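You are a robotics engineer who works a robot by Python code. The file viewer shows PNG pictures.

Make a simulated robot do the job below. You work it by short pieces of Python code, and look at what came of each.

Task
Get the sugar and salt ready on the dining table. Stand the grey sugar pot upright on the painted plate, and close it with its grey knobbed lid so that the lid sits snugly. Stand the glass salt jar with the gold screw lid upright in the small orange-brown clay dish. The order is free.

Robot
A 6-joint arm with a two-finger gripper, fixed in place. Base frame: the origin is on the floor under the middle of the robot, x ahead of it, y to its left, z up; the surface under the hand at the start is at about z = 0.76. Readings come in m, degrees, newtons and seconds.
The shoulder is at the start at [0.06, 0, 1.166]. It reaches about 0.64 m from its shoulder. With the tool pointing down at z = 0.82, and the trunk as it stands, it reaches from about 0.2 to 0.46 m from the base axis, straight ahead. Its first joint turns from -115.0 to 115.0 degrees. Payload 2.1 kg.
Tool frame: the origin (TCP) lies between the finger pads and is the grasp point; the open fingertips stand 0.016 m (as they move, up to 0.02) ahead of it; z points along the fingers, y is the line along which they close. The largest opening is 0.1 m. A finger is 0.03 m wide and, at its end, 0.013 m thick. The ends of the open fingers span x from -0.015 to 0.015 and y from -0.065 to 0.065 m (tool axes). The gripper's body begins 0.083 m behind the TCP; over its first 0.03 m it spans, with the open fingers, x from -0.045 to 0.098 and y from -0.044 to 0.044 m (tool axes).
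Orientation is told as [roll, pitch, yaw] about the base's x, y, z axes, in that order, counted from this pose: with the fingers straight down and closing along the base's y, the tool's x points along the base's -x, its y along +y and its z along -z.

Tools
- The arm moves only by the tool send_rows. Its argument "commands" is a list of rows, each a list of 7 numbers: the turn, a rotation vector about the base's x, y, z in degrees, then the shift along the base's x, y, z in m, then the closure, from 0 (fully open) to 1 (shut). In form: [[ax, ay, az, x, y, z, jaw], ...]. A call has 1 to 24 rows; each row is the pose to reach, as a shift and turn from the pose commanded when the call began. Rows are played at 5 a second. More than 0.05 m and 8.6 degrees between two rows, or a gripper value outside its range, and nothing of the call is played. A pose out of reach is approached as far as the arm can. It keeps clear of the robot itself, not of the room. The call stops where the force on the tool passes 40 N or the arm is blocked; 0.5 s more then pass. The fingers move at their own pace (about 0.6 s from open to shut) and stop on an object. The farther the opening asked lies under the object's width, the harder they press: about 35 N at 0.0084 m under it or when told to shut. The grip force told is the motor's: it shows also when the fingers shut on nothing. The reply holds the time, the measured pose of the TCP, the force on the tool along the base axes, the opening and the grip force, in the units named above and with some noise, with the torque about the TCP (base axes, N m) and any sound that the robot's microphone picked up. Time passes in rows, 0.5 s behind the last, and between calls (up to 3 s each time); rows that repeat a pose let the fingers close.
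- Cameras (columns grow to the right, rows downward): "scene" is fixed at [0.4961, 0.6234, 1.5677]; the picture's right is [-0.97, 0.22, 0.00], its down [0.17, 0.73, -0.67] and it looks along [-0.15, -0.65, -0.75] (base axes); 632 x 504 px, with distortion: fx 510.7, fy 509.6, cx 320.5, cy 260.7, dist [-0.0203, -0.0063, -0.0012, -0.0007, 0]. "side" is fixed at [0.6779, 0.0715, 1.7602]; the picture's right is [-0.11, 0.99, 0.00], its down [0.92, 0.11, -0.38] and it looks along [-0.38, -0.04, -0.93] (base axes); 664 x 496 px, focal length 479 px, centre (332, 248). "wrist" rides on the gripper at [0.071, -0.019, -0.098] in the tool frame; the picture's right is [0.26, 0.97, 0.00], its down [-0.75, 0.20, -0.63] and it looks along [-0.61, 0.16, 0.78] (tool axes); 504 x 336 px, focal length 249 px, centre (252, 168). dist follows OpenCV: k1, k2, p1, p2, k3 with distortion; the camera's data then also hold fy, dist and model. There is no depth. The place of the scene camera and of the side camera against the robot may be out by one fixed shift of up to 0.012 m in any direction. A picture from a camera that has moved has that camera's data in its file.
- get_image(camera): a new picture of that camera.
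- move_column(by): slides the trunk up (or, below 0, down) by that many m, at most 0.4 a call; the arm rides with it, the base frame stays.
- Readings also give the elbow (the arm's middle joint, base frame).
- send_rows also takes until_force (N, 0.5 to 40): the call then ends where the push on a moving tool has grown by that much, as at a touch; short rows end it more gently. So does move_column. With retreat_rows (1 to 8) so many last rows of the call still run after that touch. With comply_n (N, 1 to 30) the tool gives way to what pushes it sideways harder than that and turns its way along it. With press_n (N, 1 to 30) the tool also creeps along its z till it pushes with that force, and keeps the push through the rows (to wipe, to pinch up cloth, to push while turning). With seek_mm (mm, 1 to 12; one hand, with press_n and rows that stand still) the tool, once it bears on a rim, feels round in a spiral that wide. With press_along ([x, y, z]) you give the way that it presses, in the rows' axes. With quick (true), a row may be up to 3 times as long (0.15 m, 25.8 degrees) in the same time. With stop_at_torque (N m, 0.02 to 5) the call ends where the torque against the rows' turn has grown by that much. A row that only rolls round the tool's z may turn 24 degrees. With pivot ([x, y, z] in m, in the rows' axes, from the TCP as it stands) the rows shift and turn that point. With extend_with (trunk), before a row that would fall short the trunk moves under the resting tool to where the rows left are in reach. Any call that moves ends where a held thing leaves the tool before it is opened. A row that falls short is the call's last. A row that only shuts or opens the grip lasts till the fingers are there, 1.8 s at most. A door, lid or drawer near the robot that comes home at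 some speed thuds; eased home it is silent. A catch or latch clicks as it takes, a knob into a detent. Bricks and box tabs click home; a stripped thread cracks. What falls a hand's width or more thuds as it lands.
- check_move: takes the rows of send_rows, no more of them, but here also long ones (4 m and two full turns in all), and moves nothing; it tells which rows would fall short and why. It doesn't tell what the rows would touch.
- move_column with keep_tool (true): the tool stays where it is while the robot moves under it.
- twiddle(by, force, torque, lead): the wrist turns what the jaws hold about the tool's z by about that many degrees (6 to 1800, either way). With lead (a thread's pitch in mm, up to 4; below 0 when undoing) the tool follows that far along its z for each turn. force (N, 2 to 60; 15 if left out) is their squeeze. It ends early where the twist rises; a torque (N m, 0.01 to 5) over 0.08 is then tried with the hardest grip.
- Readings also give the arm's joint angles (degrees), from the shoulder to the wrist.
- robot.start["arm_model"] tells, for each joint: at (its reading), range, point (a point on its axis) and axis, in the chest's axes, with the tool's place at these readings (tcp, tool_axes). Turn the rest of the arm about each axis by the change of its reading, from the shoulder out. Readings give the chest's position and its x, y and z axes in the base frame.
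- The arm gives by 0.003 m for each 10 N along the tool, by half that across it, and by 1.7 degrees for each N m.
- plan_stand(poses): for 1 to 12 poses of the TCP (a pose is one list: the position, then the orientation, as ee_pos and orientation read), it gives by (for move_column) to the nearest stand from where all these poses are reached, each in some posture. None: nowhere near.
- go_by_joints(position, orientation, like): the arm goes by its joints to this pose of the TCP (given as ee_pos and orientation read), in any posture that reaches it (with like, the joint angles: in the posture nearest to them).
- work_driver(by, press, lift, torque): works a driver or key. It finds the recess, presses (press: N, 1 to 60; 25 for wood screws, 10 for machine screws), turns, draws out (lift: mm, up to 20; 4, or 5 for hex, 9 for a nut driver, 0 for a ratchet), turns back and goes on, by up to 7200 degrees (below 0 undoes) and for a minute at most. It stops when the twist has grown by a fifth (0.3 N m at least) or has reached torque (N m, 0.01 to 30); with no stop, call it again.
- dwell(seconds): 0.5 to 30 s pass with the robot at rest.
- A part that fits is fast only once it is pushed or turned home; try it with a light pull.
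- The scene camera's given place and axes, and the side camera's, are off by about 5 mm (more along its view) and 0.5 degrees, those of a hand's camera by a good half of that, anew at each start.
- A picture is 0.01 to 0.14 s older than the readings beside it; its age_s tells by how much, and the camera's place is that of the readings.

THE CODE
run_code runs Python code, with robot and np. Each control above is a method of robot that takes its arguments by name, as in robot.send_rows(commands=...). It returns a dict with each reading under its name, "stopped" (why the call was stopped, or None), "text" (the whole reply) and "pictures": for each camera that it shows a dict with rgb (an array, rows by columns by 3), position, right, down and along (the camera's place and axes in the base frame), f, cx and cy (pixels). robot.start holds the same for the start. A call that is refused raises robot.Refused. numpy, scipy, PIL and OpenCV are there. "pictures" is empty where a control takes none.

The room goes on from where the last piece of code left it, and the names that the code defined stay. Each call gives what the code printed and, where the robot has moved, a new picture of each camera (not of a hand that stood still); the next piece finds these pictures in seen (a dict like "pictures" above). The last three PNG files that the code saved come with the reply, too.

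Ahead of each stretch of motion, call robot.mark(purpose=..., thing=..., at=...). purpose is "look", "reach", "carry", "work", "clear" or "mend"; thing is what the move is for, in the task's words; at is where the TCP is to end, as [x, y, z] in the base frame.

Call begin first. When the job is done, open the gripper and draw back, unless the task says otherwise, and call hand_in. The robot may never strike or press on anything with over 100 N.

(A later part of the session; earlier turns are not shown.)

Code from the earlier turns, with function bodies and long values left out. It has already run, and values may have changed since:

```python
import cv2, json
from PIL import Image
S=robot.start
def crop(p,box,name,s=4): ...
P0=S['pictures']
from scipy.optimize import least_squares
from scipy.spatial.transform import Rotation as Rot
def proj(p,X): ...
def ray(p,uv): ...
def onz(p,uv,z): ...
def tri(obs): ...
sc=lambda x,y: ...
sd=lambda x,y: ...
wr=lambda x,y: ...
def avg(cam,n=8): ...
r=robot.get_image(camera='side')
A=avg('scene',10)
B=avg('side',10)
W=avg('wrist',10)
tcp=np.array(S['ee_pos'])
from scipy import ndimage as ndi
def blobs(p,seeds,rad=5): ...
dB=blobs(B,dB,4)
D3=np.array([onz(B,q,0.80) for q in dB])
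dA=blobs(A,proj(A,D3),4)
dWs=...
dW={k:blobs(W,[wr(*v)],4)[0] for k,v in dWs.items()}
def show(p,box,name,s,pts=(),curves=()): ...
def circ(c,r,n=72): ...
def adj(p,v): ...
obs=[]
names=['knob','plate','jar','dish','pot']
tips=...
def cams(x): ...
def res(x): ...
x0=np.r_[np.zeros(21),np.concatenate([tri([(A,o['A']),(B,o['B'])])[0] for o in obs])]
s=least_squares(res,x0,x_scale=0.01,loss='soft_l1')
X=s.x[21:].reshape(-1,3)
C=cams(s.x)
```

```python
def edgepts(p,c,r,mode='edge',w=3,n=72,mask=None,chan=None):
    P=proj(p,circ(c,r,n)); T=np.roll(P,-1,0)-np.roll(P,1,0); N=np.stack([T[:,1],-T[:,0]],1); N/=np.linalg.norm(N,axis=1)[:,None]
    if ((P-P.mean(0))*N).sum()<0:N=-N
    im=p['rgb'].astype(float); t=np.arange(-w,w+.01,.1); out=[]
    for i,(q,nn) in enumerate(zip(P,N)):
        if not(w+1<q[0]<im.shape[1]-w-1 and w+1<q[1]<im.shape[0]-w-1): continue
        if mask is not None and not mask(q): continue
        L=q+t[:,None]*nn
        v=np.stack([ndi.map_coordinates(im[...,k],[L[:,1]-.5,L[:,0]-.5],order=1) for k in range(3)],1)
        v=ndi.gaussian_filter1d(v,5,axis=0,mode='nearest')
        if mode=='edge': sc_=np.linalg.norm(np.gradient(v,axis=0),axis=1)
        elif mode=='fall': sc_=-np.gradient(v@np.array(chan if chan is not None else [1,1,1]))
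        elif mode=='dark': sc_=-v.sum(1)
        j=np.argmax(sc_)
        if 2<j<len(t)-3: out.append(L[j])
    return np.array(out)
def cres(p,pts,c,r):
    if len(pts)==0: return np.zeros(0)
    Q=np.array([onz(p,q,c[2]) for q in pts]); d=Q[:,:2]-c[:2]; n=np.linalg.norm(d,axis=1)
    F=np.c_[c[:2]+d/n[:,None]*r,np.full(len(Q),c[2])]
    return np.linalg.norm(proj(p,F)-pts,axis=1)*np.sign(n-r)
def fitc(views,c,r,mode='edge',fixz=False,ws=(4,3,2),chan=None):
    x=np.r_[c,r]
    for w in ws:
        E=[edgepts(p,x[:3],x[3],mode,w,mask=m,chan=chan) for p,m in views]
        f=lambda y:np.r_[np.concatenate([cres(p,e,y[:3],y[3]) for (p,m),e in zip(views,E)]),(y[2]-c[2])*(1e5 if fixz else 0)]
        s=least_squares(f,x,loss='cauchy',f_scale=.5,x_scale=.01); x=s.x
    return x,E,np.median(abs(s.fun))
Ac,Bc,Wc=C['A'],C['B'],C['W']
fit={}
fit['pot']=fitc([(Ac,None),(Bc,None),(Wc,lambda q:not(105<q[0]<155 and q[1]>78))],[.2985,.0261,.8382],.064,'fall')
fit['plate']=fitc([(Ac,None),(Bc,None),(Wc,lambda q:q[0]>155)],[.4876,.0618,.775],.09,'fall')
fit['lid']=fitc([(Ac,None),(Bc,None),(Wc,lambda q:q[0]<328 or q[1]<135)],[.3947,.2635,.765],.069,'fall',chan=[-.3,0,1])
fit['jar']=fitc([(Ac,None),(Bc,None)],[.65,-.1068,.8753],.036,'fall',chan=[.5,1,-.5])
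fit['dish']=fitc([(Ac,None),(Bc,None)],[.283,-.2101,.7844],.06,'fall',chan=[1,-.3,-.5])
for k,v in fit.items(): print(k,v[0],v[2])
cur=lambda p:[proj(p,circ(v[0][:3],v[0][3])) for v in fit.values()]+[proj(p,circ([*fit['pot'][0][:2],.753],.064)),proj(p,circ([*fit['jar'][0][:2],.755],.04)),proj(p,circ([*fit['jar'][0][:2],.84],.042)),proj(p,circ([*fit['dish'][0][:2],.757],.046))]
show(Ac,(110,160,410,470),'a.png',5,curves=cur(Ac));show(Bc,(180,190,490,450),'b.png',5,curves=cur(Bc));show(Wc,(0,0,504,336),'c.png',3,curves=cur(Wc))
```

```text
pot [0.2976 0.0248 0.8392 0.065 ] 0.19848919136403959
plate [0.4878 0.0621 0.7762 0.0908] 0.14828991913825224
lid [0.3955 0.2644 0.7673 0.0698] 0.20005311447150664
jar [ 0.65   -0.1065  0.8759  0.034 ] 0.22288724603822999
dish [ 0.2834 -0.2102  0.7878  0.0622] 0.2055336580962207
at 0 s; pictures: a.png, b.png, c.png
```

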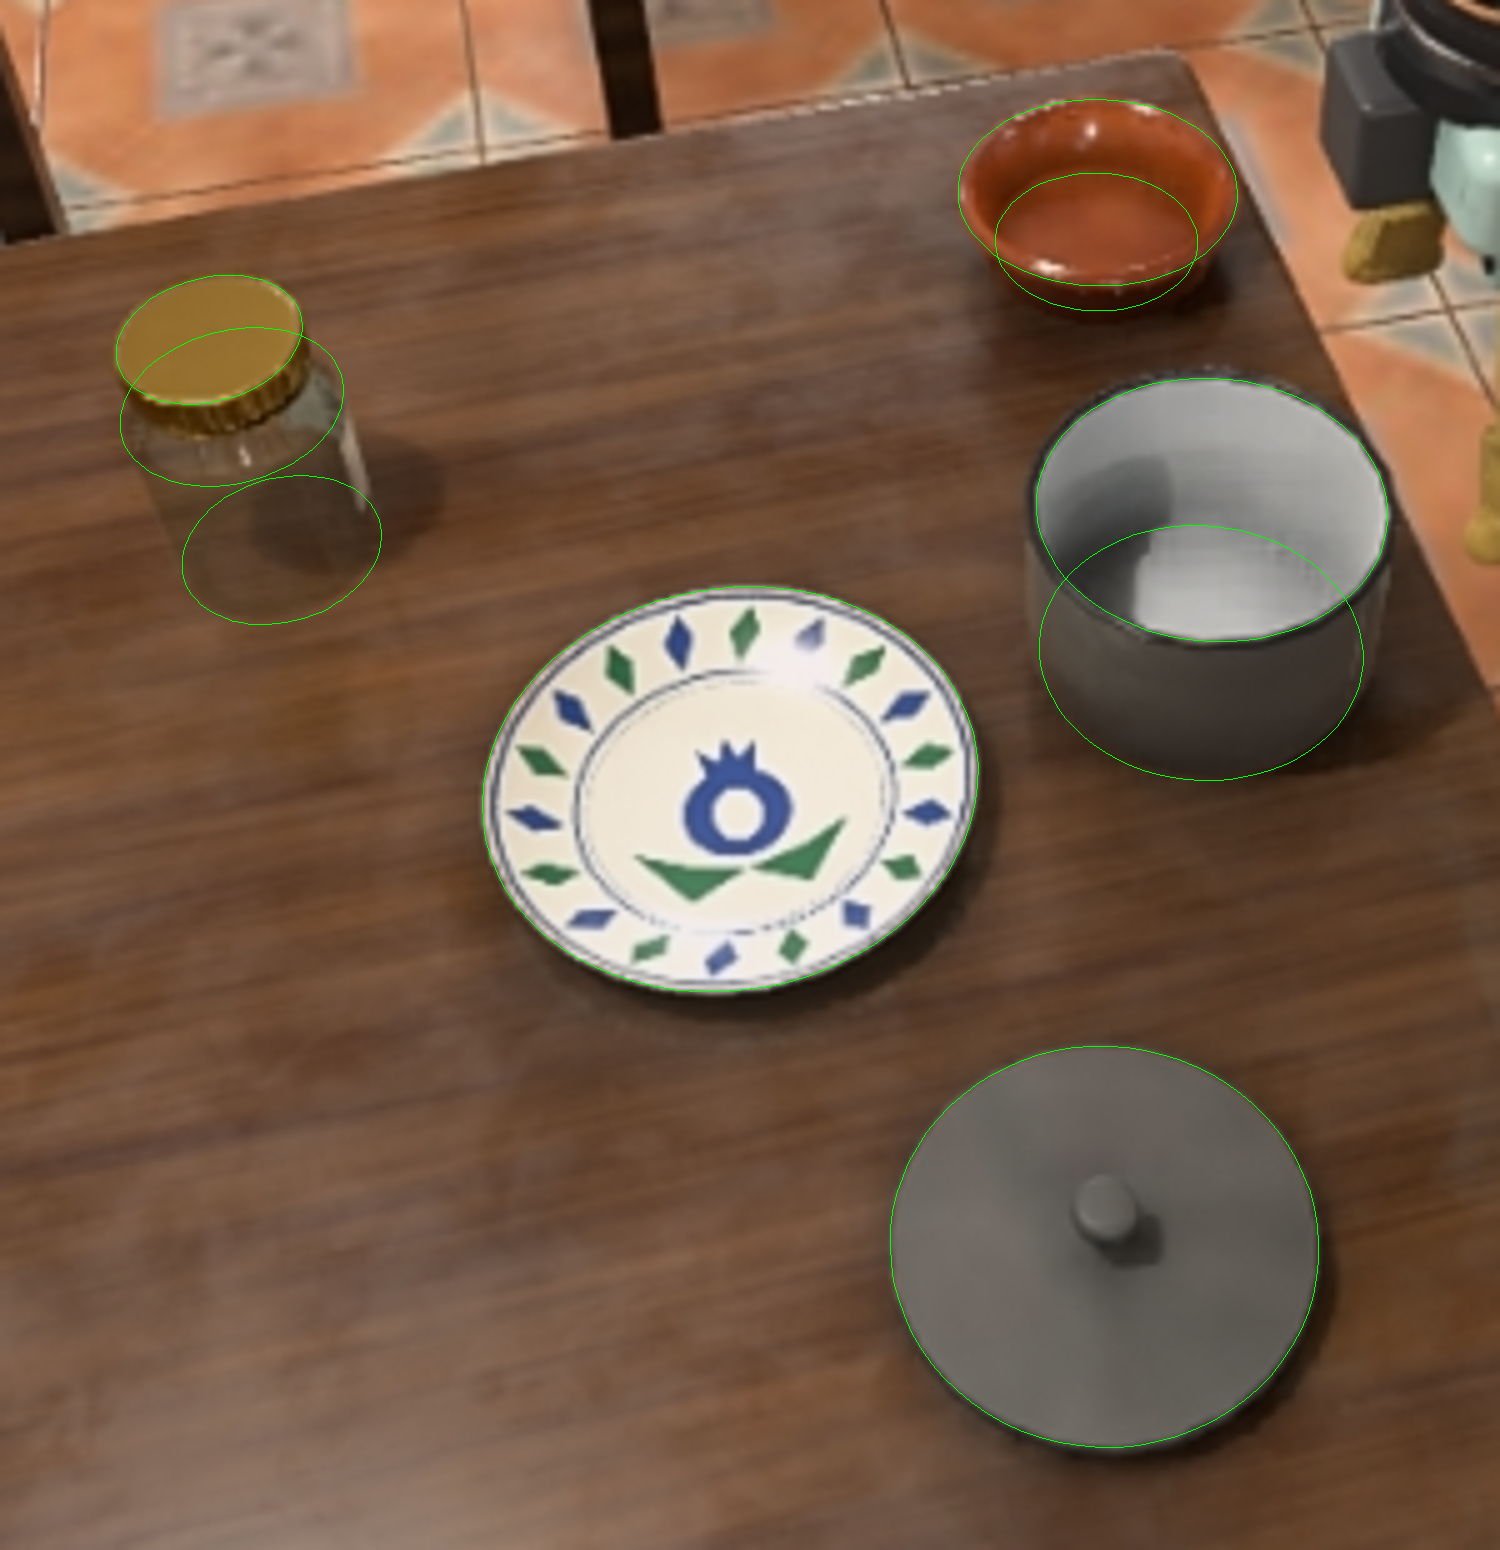

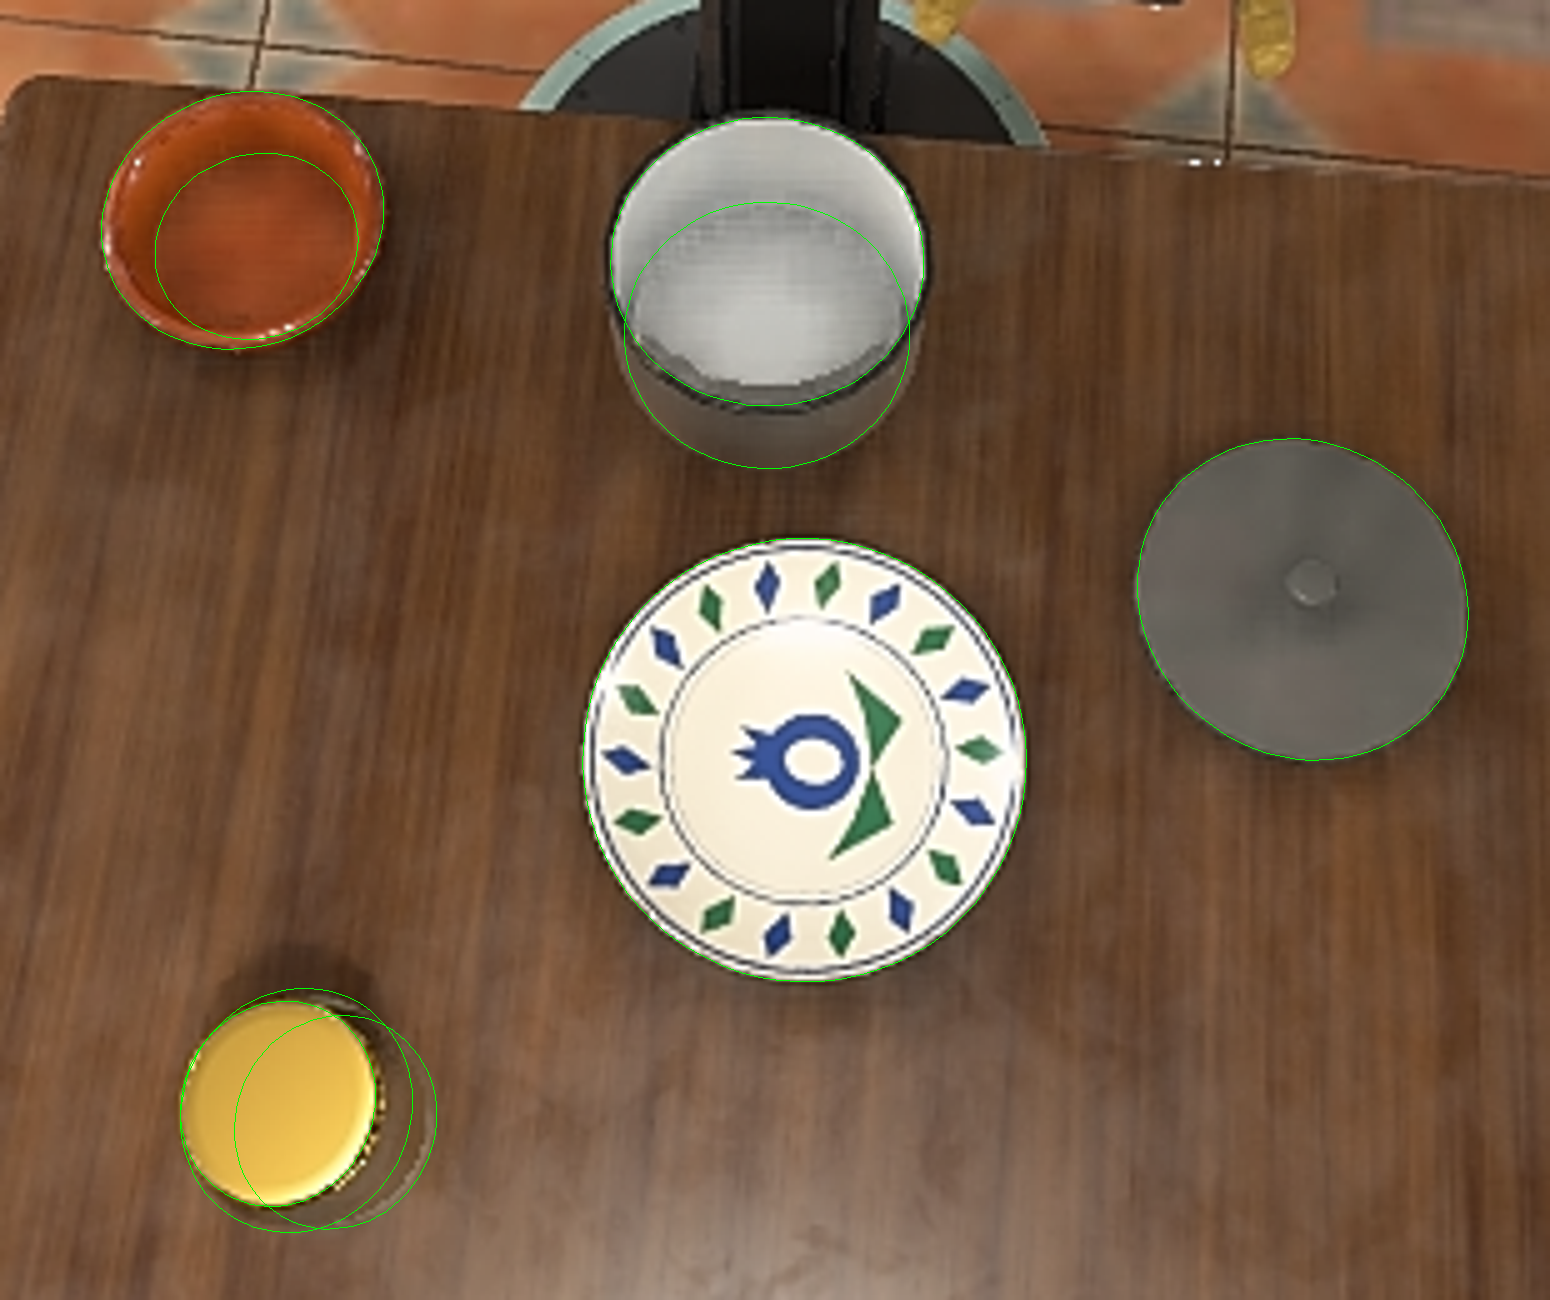

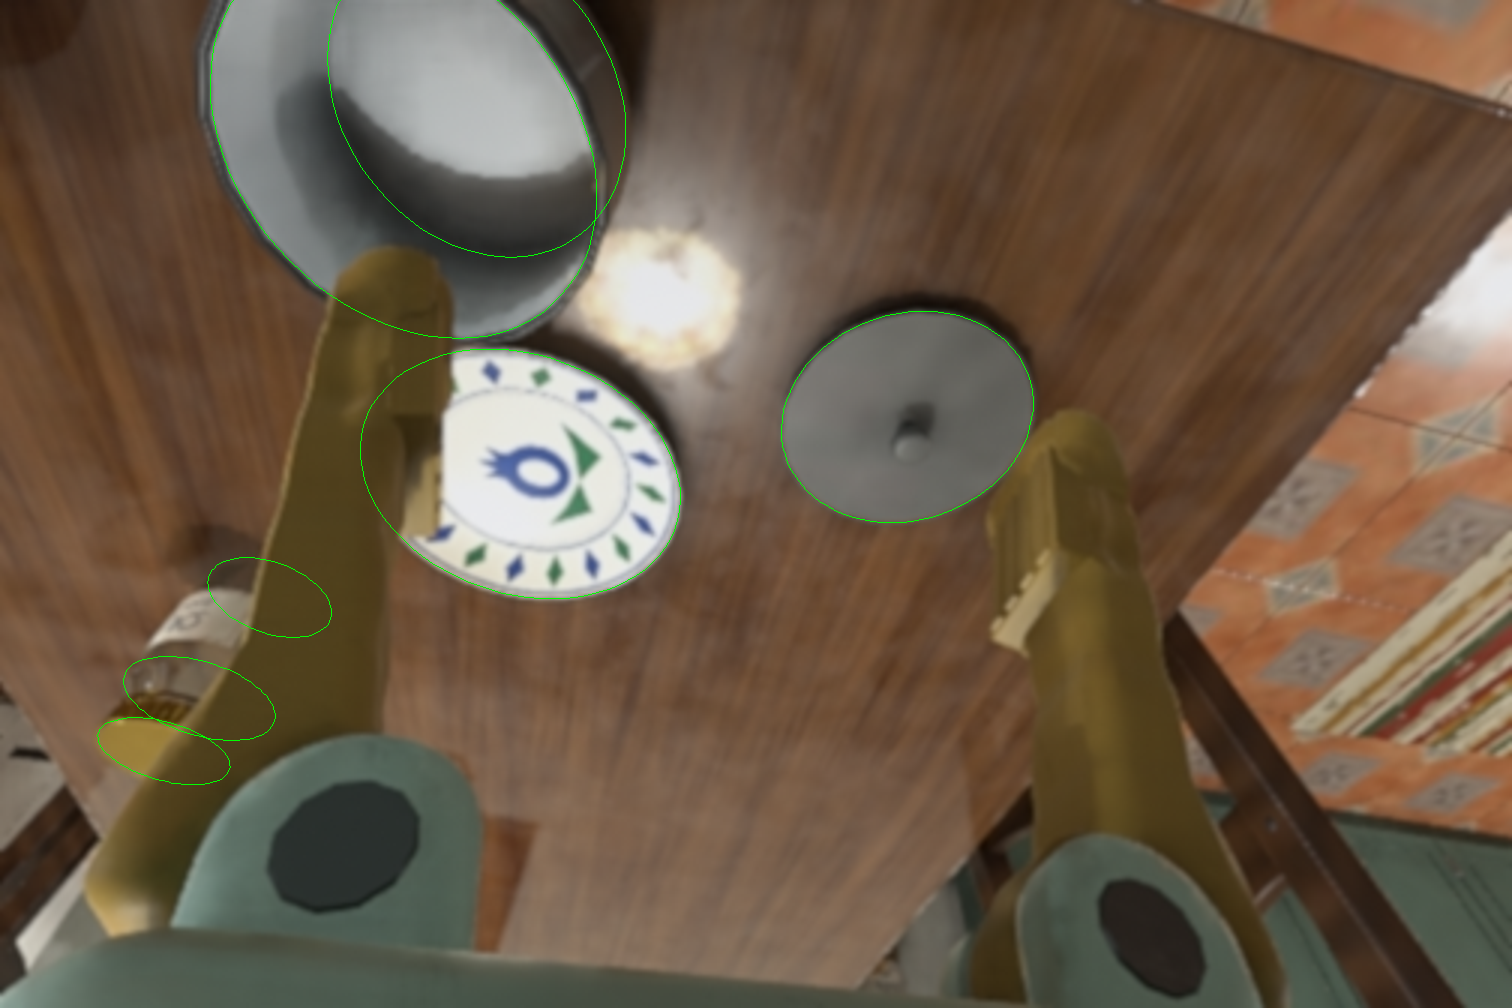

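```python
R0=np.diag([-1.,1,-1])
def Rof(o): return Rot.from_euler('xyz',o,degrees=True)
AM=S['arm_model']
def fk(q,h):
    R=np.array(AM['tool_axes']).T.copy(); p=np.array(AM['tcp'])
    for i in range(6,-1,-1):
        a=np.array(AM['axis'][i]); 
        if not a.any(): continue
        M=Rot.from_rotvec(a/np.linalg.norm(a)*np.radians(q[i]-AM['at'][i])).as_matrix(); c=np.array(AM['point'][i])
        p=c+M@(p-c); R=M@R
    return p+[0,0,h],R
def ik(p,o,h,q0):
    Rt=(o if isinstance(o,Rot) else Rof(o)).as_matrix()@R0
    def f(q):
        a,R=fk(q,h); return np.r_[(a-p)*1000,Rot.from_matrix(R@Rt.T).as_rotvec()*200,(q-q0)*1e-3]
    s=least_squares(f,np.array(q0,float)); return s.x,np.linalg.norm(s.fun[:6])
potc=fit['pot'][0][:2]; platec=fit['plate'][0][:2]; lidc=fit['lid'][0][:2]; jarc=fit['jar'][0][:2]; dishc=fit['dish'][0][:2]
def rim(c,yaw,z,r=.0658): return np.r_[c+r*np.array([-np.sin(np.radians(yaw)),np.cos(np.radians(yaw))]),z]
poses=[[*rim(potc,25,.87),0,0,25],[*rim(potc,25,.822),0,0,25],[*rim(platec,45,.87),0,0,45],[*rim(platec,45,.825),0,0,45],
 [*lidc,.79,0,-10,38],[*platec,.91,0,-10,8],[*platec,.865,0,-10,8],[*jarc,.828,0,-65,-10.2],[*jarc,.88,0,-65,-10.2],[*dishc,.89,0,-65,-90],[*dishc,.83,0,-65,-90]]
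poses=[[float(a) for a in p] for p in poses]
print(robot.plan_stand(poses=poses)['text'])
for h in (1.02,):
    q=np.array(AM['at'])
    for p in poses:
        q,e=ik(np.array(p[:3]),p[3:],h,q); print(np.round(p,3),np.round(q),round(e,2))
for z in (0.98,1.02,1.06): print(onz(Bc,(340,138),z),onz(Bc,(340,122),z),onz(Bc,(285,95),z))
print(tri([(Ac,(360+792/8,130+540/8)),(Bc,(350+24,110+24.3))]))
print('table',onz(Bc,(400,221),.755))
crop(W,(80,70,170,200),'a.png',8);crop(W,(310,125,400,235),'b.png',8)
```

```text
by: None
[ 0.27   0.084  0.87   0.     0.    25.   ] [-22.  12.  -0. 129.  -0.  39.  -3.] 0.0
[ 0.27   0.084  0.822  0.     0.    25.   ] [-22.  22.  -0. 132.  -0.  26.  -3.] 0.0
[ 0.441  0.109  0.87   0.     0.    45.   ] [-16.  54.  -0.  53.  -0.  72. -29.] 0.0
[ 0.441  0.109  0.825  0.     0.    45.   ] [-16.  59.  -0.  57.  -0.  64. -29.] 0.0
[  0.395   0.264   0.79    0.    -10.     38.   ] [-38.  62.   0.  63.  -0.  45.   0.] 0.0
[  0.488   0.062   0.91    0.    -10.      8.   ] [-8. 52.  0. 48. -0. 70.  0.] 0.0
[  0.488   0.062   0.865   0.    -10.      8.   ] [-8. 54.  0. 56. -0. 60.  0.] 0.0
[  0.65   -0.107   0.828   0.    -65.    -10.2  ] [ 10.  83.   0.  44.  -0. -12.   0.] 0.0
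[  0.65   -0.107   0.88    0.    -65.    -10.2  ] [10. 71.  0. 53. -0. -9.  0.] 0.0
[  0.283  -0.21    0.89    0.    -65.    -90.   ] [  3.  37.   0. 132.  92. -65. -12.] 0.0
[  0.283  -0.21    0.83    0.    -65.    -90.   ] [  3.  54.   0. 126.  87. -65.   0.] 0.0
[0.1395 0.0192 0.98  ] [0.1024 0.0151 0.98  ] [ 0.0499 -0.1019  0.98  ]
[0.1673 0.0217 1.02  ] [0.1322 0.0179 1.02  ] [ 0.0824 -0.0931  1.02  ]
[0.1952 0.0243 1.06  ] [0.162  0.0206 1.06  ] [ 0.1149 -0.0843  1.06  ]
(array([0.1496, 0.0829, 1.0163]), [array([ 0.1, -0.1]), array([0., 0.])])
table [0.1935 0.1675 0.755 ]
at 0 s; pictures: scene, wrist, side, a.png, b.png
```

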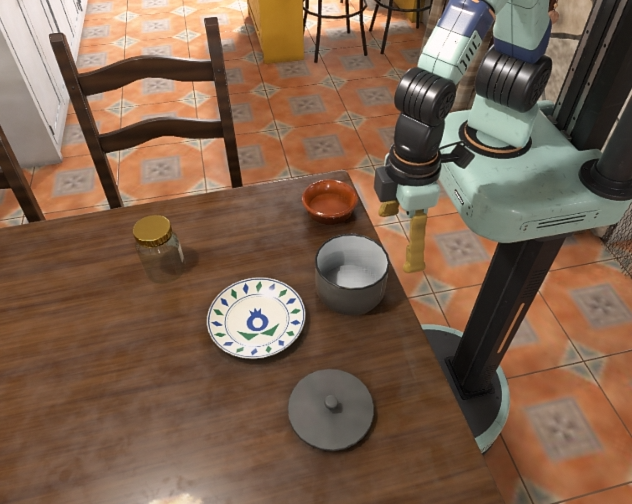

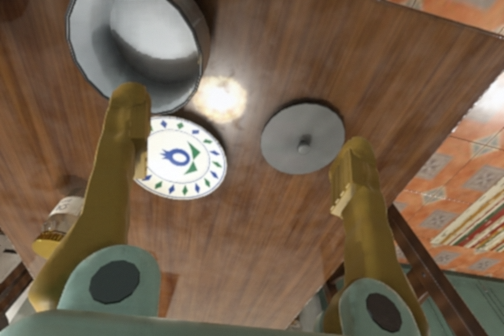

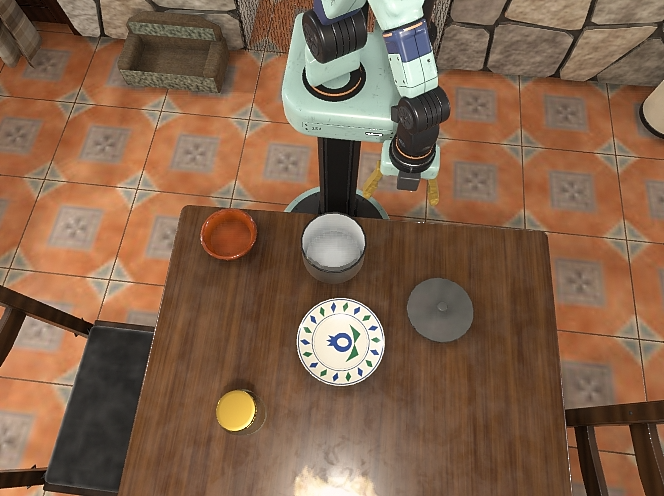

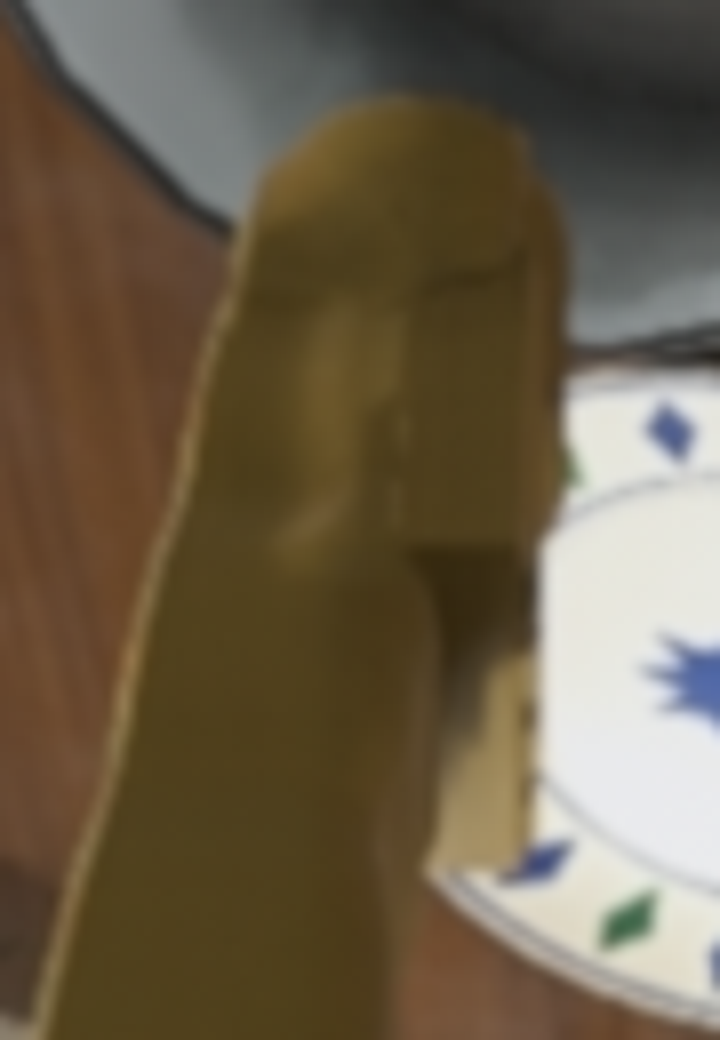

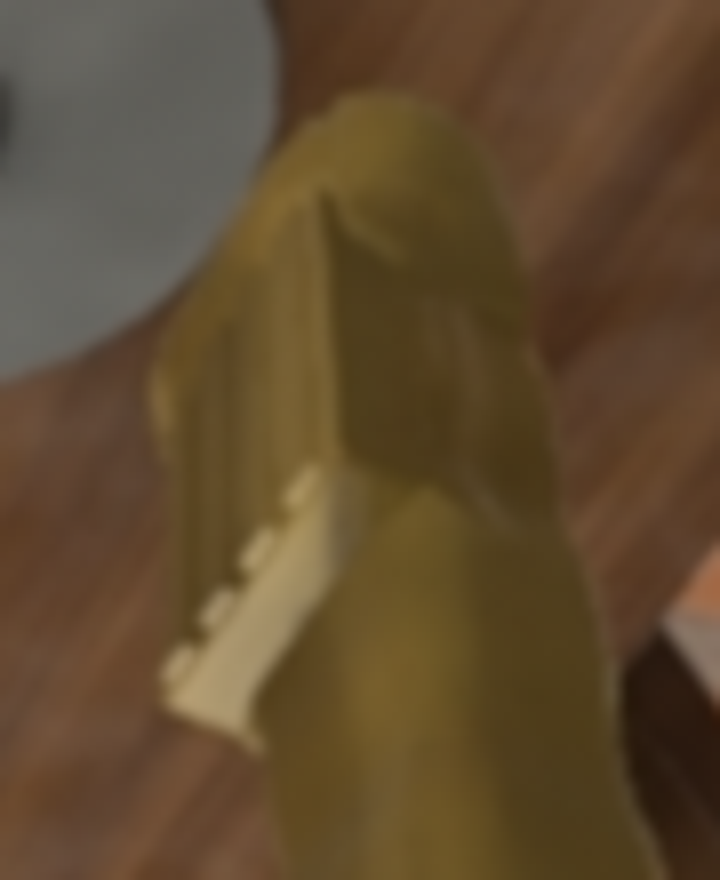

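```python
for p in poses: print(np.round(p,3),robot.plan_stand(poses=[p])['text'])
for th in (60,65,70,75,80):
    print(th,[robot.plan_stand(poses=[[float(jarc[0]),float(jarc[1]),z,0,-th,-10.2]])['text'] for z in (.83,.86)], [robot.plan_stand(poses=[[float(dishc[0]),float(dishc[1]),.83,0,-th,y]])['text'] for y in (-60,-75,-90,-105)])
print(robot.plan_stand(poses=poses[:4])['text'],robot.plan_stand(poses=poses[:7])['text'],robot.plan_stand(poses=poses[7:])['text'])
```

```text
[ 0.27   0.084  0.87   0.     0.    25.   ] by: 0.0
[ 0.27   0.084  0.822  0.     0.    25.   ] by: 0.0
[ 0.441  0.109  0.87   0.     0.    45.   ] by: -0.1
[ 0.441  0.109  0.825  0.     0.    45.   ] by: -0.1
[  0.395   0.264   0.79    0.    -10.     38.   ] by: -0.1
[  0.488   0.062   0.91    0.    -10.      8.   ] by: 0.0
[  0.488   0.062   0.865   0.    -10.      8.   ] by: -0.1
[  0.65   -0.107   0.828   0.    -65.    -10.2  ] by: -0.2
[  0.65   -0.107   0.88    0.    -65.    -10.2  ] by: -0.2
[  0.283  -0.21    0.89    0.    -65.    -90.   ] by: 0.0
[  0.283  -0.21    0.83    0.    -65.    -90.   ] by: 0.0
60 ['by: None', 'by: None'] ['by: 0.0', 'by: 0.0', 'by: 0.0', 'by: -0.1']
65 ['by: -0.2', 'by: -0.2'] ['by: 0.0', 'by: 0.0', 'by: 0.0', 'by: -0.1']
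70 ['by: -0.2', 'by: -0.2'] ['by: 0.0', 'by: 0.0', 'by: -0.1', 'by: -0.1']
75 ['by: -0.3', 'by: -0.2'] ['by: 0.0', 'by: 0.0', 'by: -0.1', 'by: -0.1']
80 ['by: -0.3', 'by: -0.3'] ['by: 0.0', 'by: 0.0', 'by: -0.1', 'by: -0.1']
by: -0.1 by: -0.1 by: -0.2
at 0 s; pictures: scene, wrist, side
```

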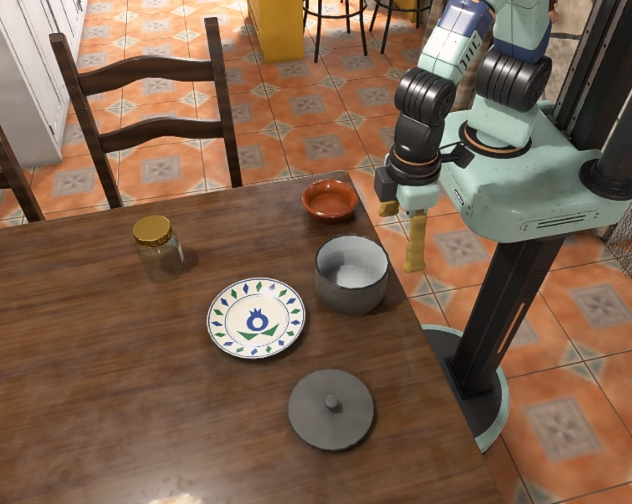

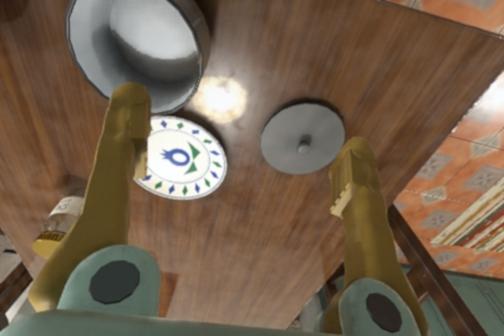

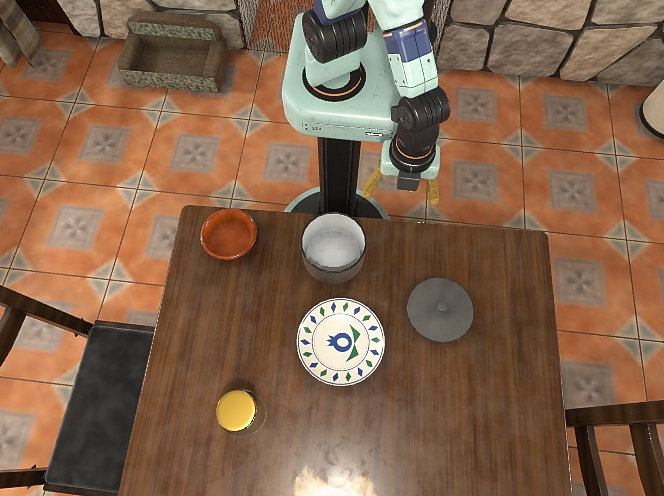

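```python
from scipy.interpolate import BSpline
st={'p':np.array(S['ee_pos']),'R':Rof(S['orientation']),'j':0.0,'r':S}
def brief(r):
    print({k:r.get(k) for k in ['stopped','time_s','ee_pos','orientation','ft_force','wrist_torque','finger_gap','grip_force','joint angles','chest position']})
    extra=[l for l in r['text'].split('\n') if l.split(':')[0] not in r]
    if extra: print('  >>',extra)
def torows(seq): return [[*map(float,(R*st['R'].inv()).as_rotvec(degrees=True)),*map(float,p-st['p']),float(np.clip(j,0,1))] for p,R,j in seq]
def path(ctrl,vmax=.04,wmax=7.5,nmin=3,ease=True,k=2):
    """ctrl: list of [x,y,z,roll,pitch,yaw,jaw]; smooth B-spline from the present pose"""
    c=np.array([[*st['p'],*st['R'].as_euler('xyz',degrees=True),st['j']]]+[list(q) for q in ctrl],float)
    k=min(k,len(c)-1); t=np.r_[[0]*k,np.linspace(0,1,len(c)-k+1),[1]*k]
    u=np.linspace(0,1,600); Q=BSpline(t,c,k)(u); Rs=Rof(Q[:,3:6])
    ds=np.maximum(np.linalg.norm(np.diff(Q[:,:3],axis=0),axis=1)/vmax,np.degrees((Rs[1:]*Rs[:-1].inv()).magnitude())/wmax)+1e-9
    s=np.r_[0,np.cumsum(ds)]
    n=nmin
    while True:
        i=np.arange(n)+.5; w=np.minimum(1,np.minimum((i+.4)/2.2,(n-i+.1)/2.8)) if ease else np.ones(n)
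        if w.sum()>=s[-1]: break
        n+=1
    q=BSpline(t,c,k)(np.interp(np.cumsum(w)/w.sum()*s[-1],s,u))
    return [(a[:3],Rof(a[3:6]),a[6]) for a in q]
def play(seq,**kw):
    r=robot.send_rows(commands=torows(seq),**kw); brief(r); st['r']=r
    if r['stopped'] or 'press_n' in kw or 'comply_n' in kw or np.linalg.norm(seq[-1][0]-r['ee_pos'])>.005:
        st['p']=np.array(r['ee_pos']); st['R']=Rof(r['orientation'])
    else: st['p'],st['R']=np.array(seq[-1][0]),seq[-1][1]
    st['j']=seq[-1][2]; return r
def grip(j,n=1): return play([(st['p'],st['R'],j)]*n)
def sim(seq,q=None,h=None):
    q=np.array(st['r']['joint angles'] if q is None else q,float); h=st['r']['chest position'][2] if h is None else h
    for p,R,j in seq:
        q,e=ik(p,R,h,q); print(np.round(p,3),np.round(R.as_euler('xyz',degrees=True),1),round(j,2),np.round(q),round(e,1))
    return q
g=rim(potc,25,.822)
robot.mark(purpose='reach',thing='grey sugar pot',at=[float(a) for a in g])
r=robot.move_column(by=-0.1); brief(r); st['r']=r; st['p']=st['p']+[0,0,-.1]
W1=avg('wrist',4);A1=avg('scene',4);B1=avg('side',4); r1=r
seq=path([[*rim(potc,25,.91),0,0,22,.5],[*rim(potc,25,.875),0,0,25,.55]])
print(robot.check_move(commands=torows(seq))['text'])
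r=play(seq)
W2=avg('wrist',4);A2=avg('scene',4);B2=avg('side',4); r2=r
xs=s.x.copy()
def Wadj(p,r):
    Rt=Rof(r['orientation']).as_matrix(); return adj(p,np.r_[Rt@xs[12:15],Rt@xs[15:18]])
show(Wadj(W1,r1),(0,0,504,336),'a.png',3,curves=cur(Wadj(W1,r1))[:4]);show(Wadj(W2,r2),(0,0,504,336),'b.png',3,curves=cur(Wadj(W2,r2))[:3])
```

```text
{'stopped': None, 'time_s': 1.8, 'ee_pos': [0.263, 0.1412, 0.9236], 'orientation': [0.0, 0.0, -0.1], 'ft_force': [0.0, 0.1, -0.6], 'wrist_torque': [-0.03, 0.0, 0.0], 'finger_gap': 0.1002, 'grip_force': 0.0, 'joint angles': [-34.6, 15.5, 0.0, 121.2, 0.0, 43.3, 34.7], 'chest position': [0.0013, -0.0009, 1.0654]}
every row is in reach
{'stopped': None, 'time_s': 3.5, 'ee_pos': [0.2696, 0.0857, 0.8748], 'orientation': [-0.3, 0.0, 24.8], 'ft_force': [-0.2, -0.4, 0.8], 'wrist_torque': [-0.01, -0.02, -0.03], 'finger_gap': 0.0464, 'grip_force': 0.2, 'joint angles': [-22.3, 20.9, 0.0, 131.6, -0.5, 27.5, -2.1], 'chest position': [0.0012, -0.0008, 1.0653]}
at 4 s; pictures: scene, wrist, side, a.png, b.png
```

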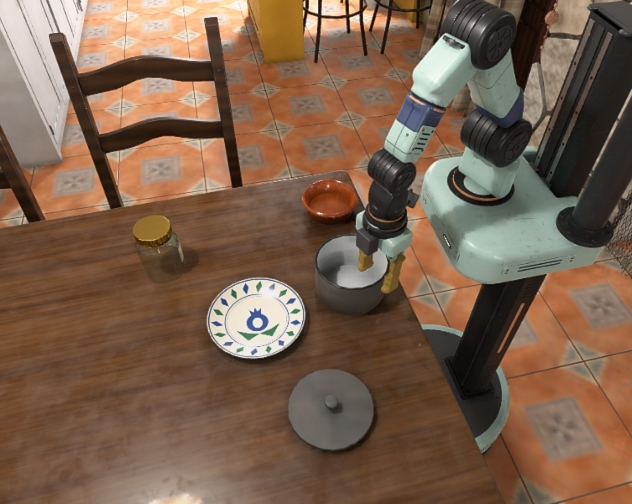

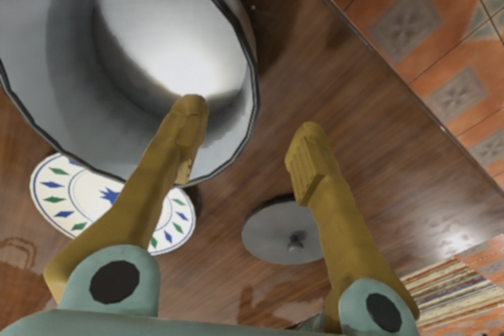

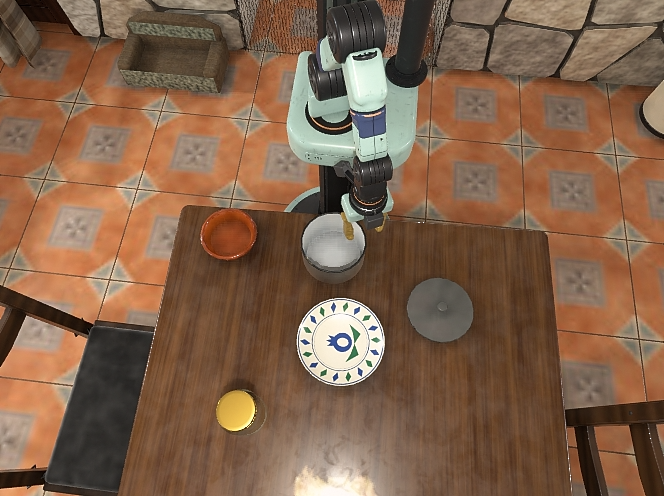

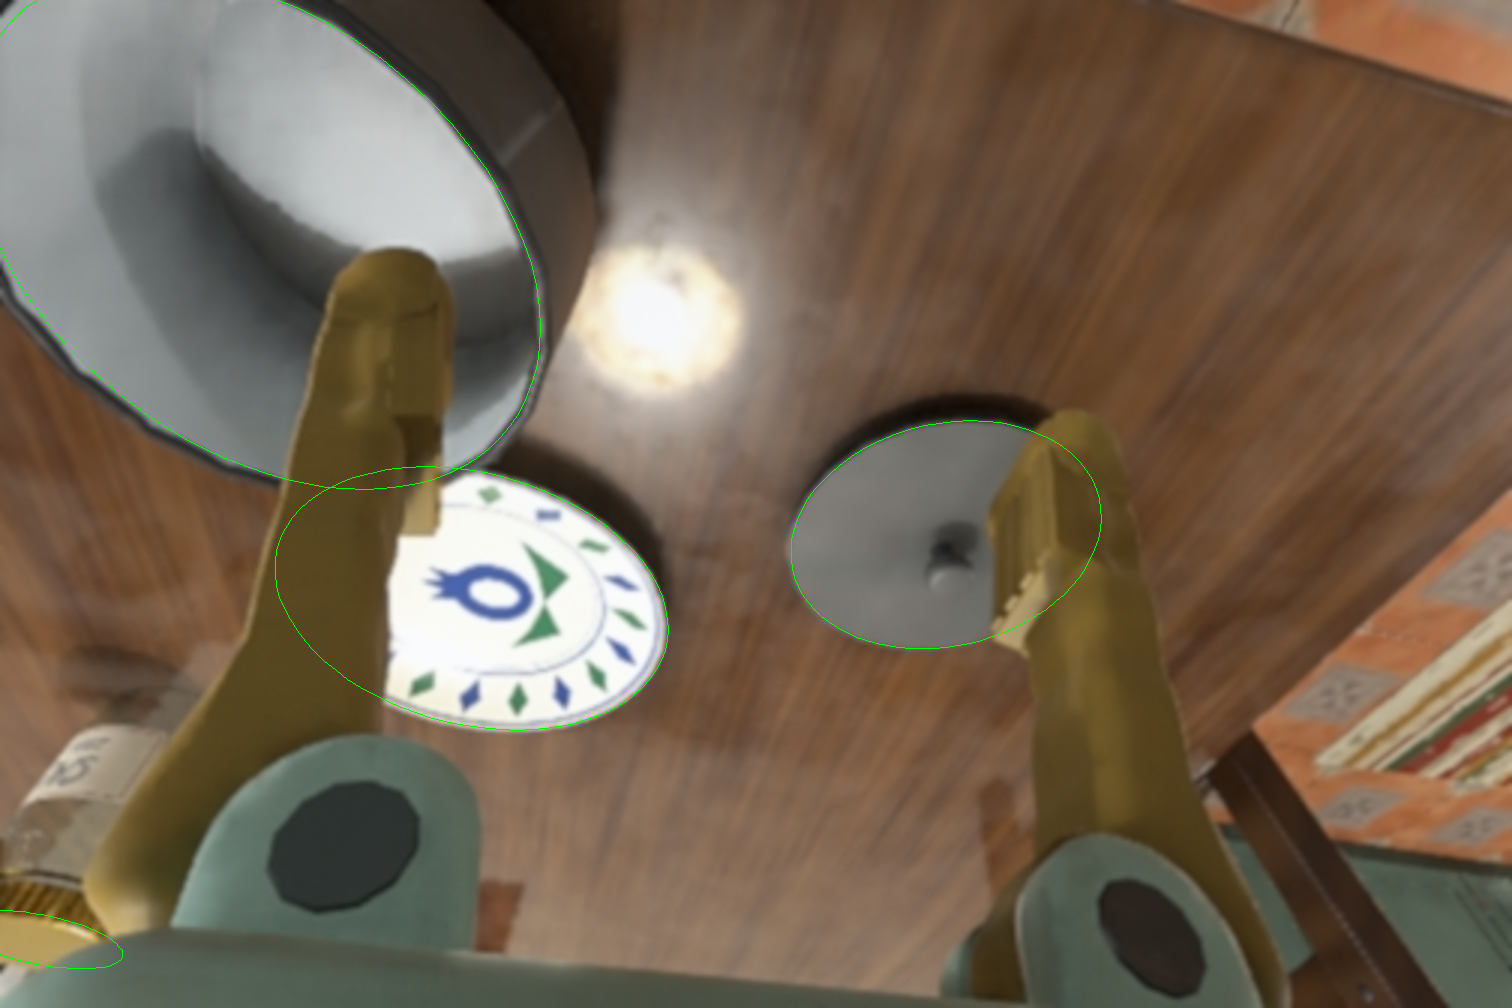

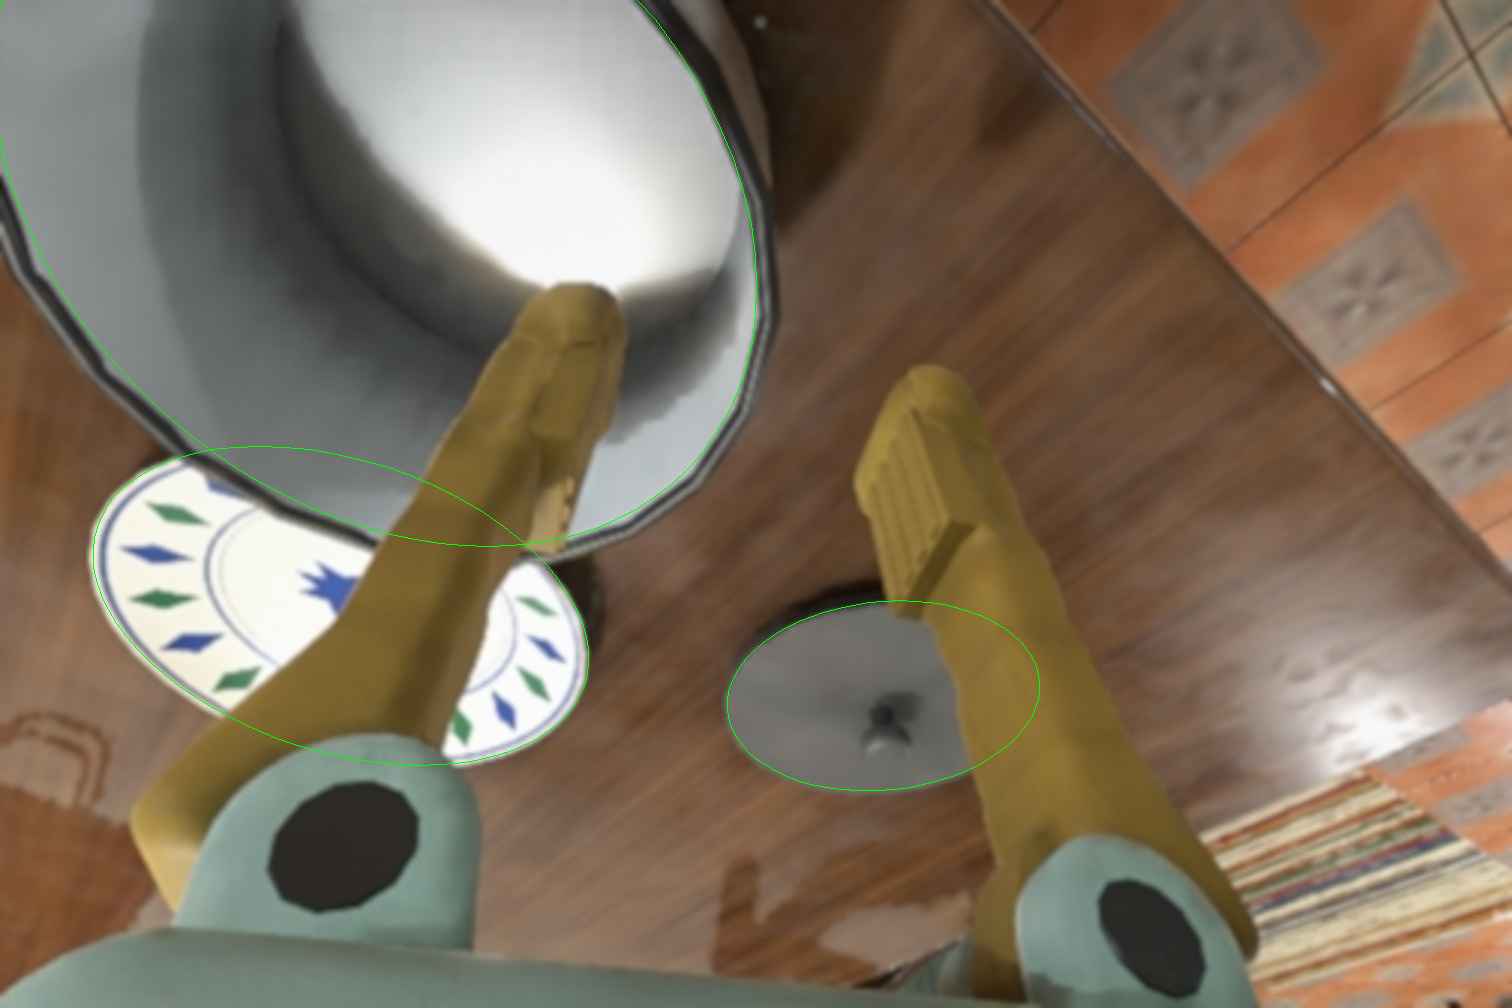

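```python
def nofinger(p):
    im=p['rgb']; hsv=cv2.cvtColor(np.clip(im,0,255).astype(np.uint8),cv2.COLOR_RGB2HSV)
    m=(hsv[...,0]>=18)&(hsv[...,0]<=32)&(hsv[...,1]>110); m=ndi.binary_opening(m,iterations=2)
    m2=np.zeros(m.shape,np.uint8); cv2.fillPoly(m2,[np.array([(0,325),(55,308),(75,260),(120,243),(150,250),(162,275),(160,315),(338,330),(340,288),(370,276),(400,290),(425,336),(0,336)])],1)
    m=ndi.binary_dilation(m|(m2>0),iterations=6)
    return lambda q: not m[int(q[1]),int(q[0])]
W1c,W2c=Wadj(W1,r1),Wadj(W2,r2)
V=[(w,nofinger(w)) for w in (Wc,W1c,W2c)]
f=fitc(V,fit['pot'][0][:3],.065,'fall'); print('pot',f[0],f[2])
for k,ch in (('plate',None),('lid',[-.3,0,1])):
    ff=fitc(V,fit[k][0][:3],fit[k][0][3],'fall',chan=ch); print(k,ff[0],ff[2])
potc=(f[0][:2]+fit['pot'][0][:2])/2
g=rim(potc,25,.822,.0662)
r=play(path([[*g,0,0,25,.7]],vmax=.025)+[])
r=grip(1.0)
```

```text
pot [0.2968 0.0253 0.8419 0.0643] 0.38688038625140597
plate [0.4864 0.0618 0.7783 0.0908] 0.3109229443789213
lid [0.3945 0.2635 0.7692 0.0702] 0.2908058199550753
{'stopped': None, 'time_s': 4.8, 'ee_pos': [0.2698, 0.0863, 0.8212], 'orientation': [-0.1, 0.1, 24.9], 'ft_force': [0.2, 0.5, 0.3], 'wrist_torque': [-0.05, -0.05, 0.01], 'finger_gap': 0.0316, 'grip_force': 0.1, 'joint angles': [-22.4, 34.3, 0.0, 131.5, -0.1, 14.3, -2.5], 'chest position': [0.0015, -0.0008, 1.0653]}
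{'stopped': None, 'time_s': 5.6, 'ee_pos': [0.2695, 0.0864, 0.8211], 'orientation': [-0.1, 0.1, 24.9], 'ft_force': [-1.2, 0.0, -0.2], 'wrist_torque': [-0.01, 0.0, 0.0], 'finger_gap': 0.0049, 'grip_force': 33.9, 'joint angles': [-22.4, 34.3, 0.0, 131.5, -0.1, 14.3, -2.3], 'chest position': [0.0012, -0.0008, 1.0653]}
at 6 s; pictures: scene, wrist, side
```

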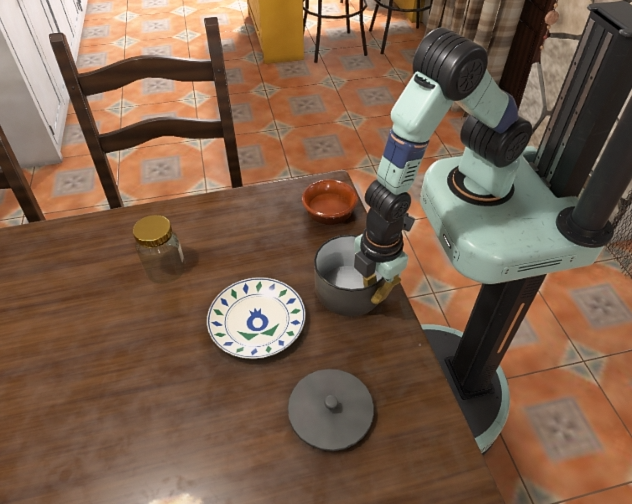

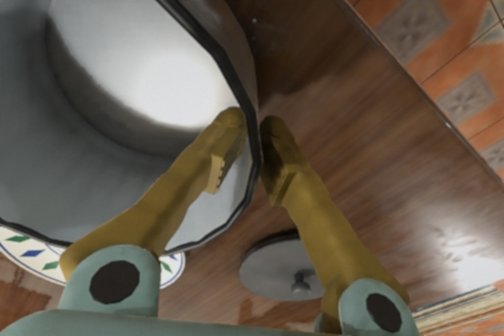

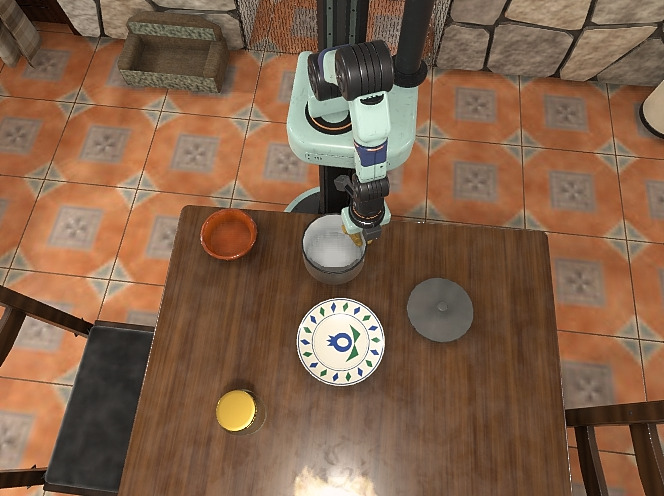

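```python
def snap(n=4):
    r=st['r']; a=adj(avg('scene',n),xs[0:6]+np.r_[xs[18:21],0,0,0]); b=adj(avg('side',n),xs[6:12]+np.r_[xs[18:21],0,0,0]); w=Wadj(avg('wrist',n),r); return a,b,w
a3,b3,w3=snap(); r3=st['r']
f=fitc([(a3,lambda q:q[0]<352 or (q[1]>280 and q[0]<368)),(b3,lambda q:q[0]<338 or q[1]>250)],[.301,.027,.839],.065,'fall'); print(f[0],f[2])
f2=fitc([(w3,nofinger(w3))],[*f[0][:2],.841],.065,'fall',fixz=True,ws=(8,6,4)); print(f2[0],f2[2])
cc=lambda p,x:[proj(p,circ(x[:3],x[3]))]
show(a3,(300,220,420,330),'a.png',7,curves=cc(a3,f[0]));show(w3,(0,0,504,336),'b.png',3,curves=cc(w3,f[0]));show(w3,(230,220,340,315),'c.png',10)
```

```text
[0.3    0.0269 0.8398 0.0647] 0.1184192606173607
[0.3003 0.0284 0.841  0.065 ] 0.43791024453425964
at 6 s; pictures: a.png, b.png, c.png
```

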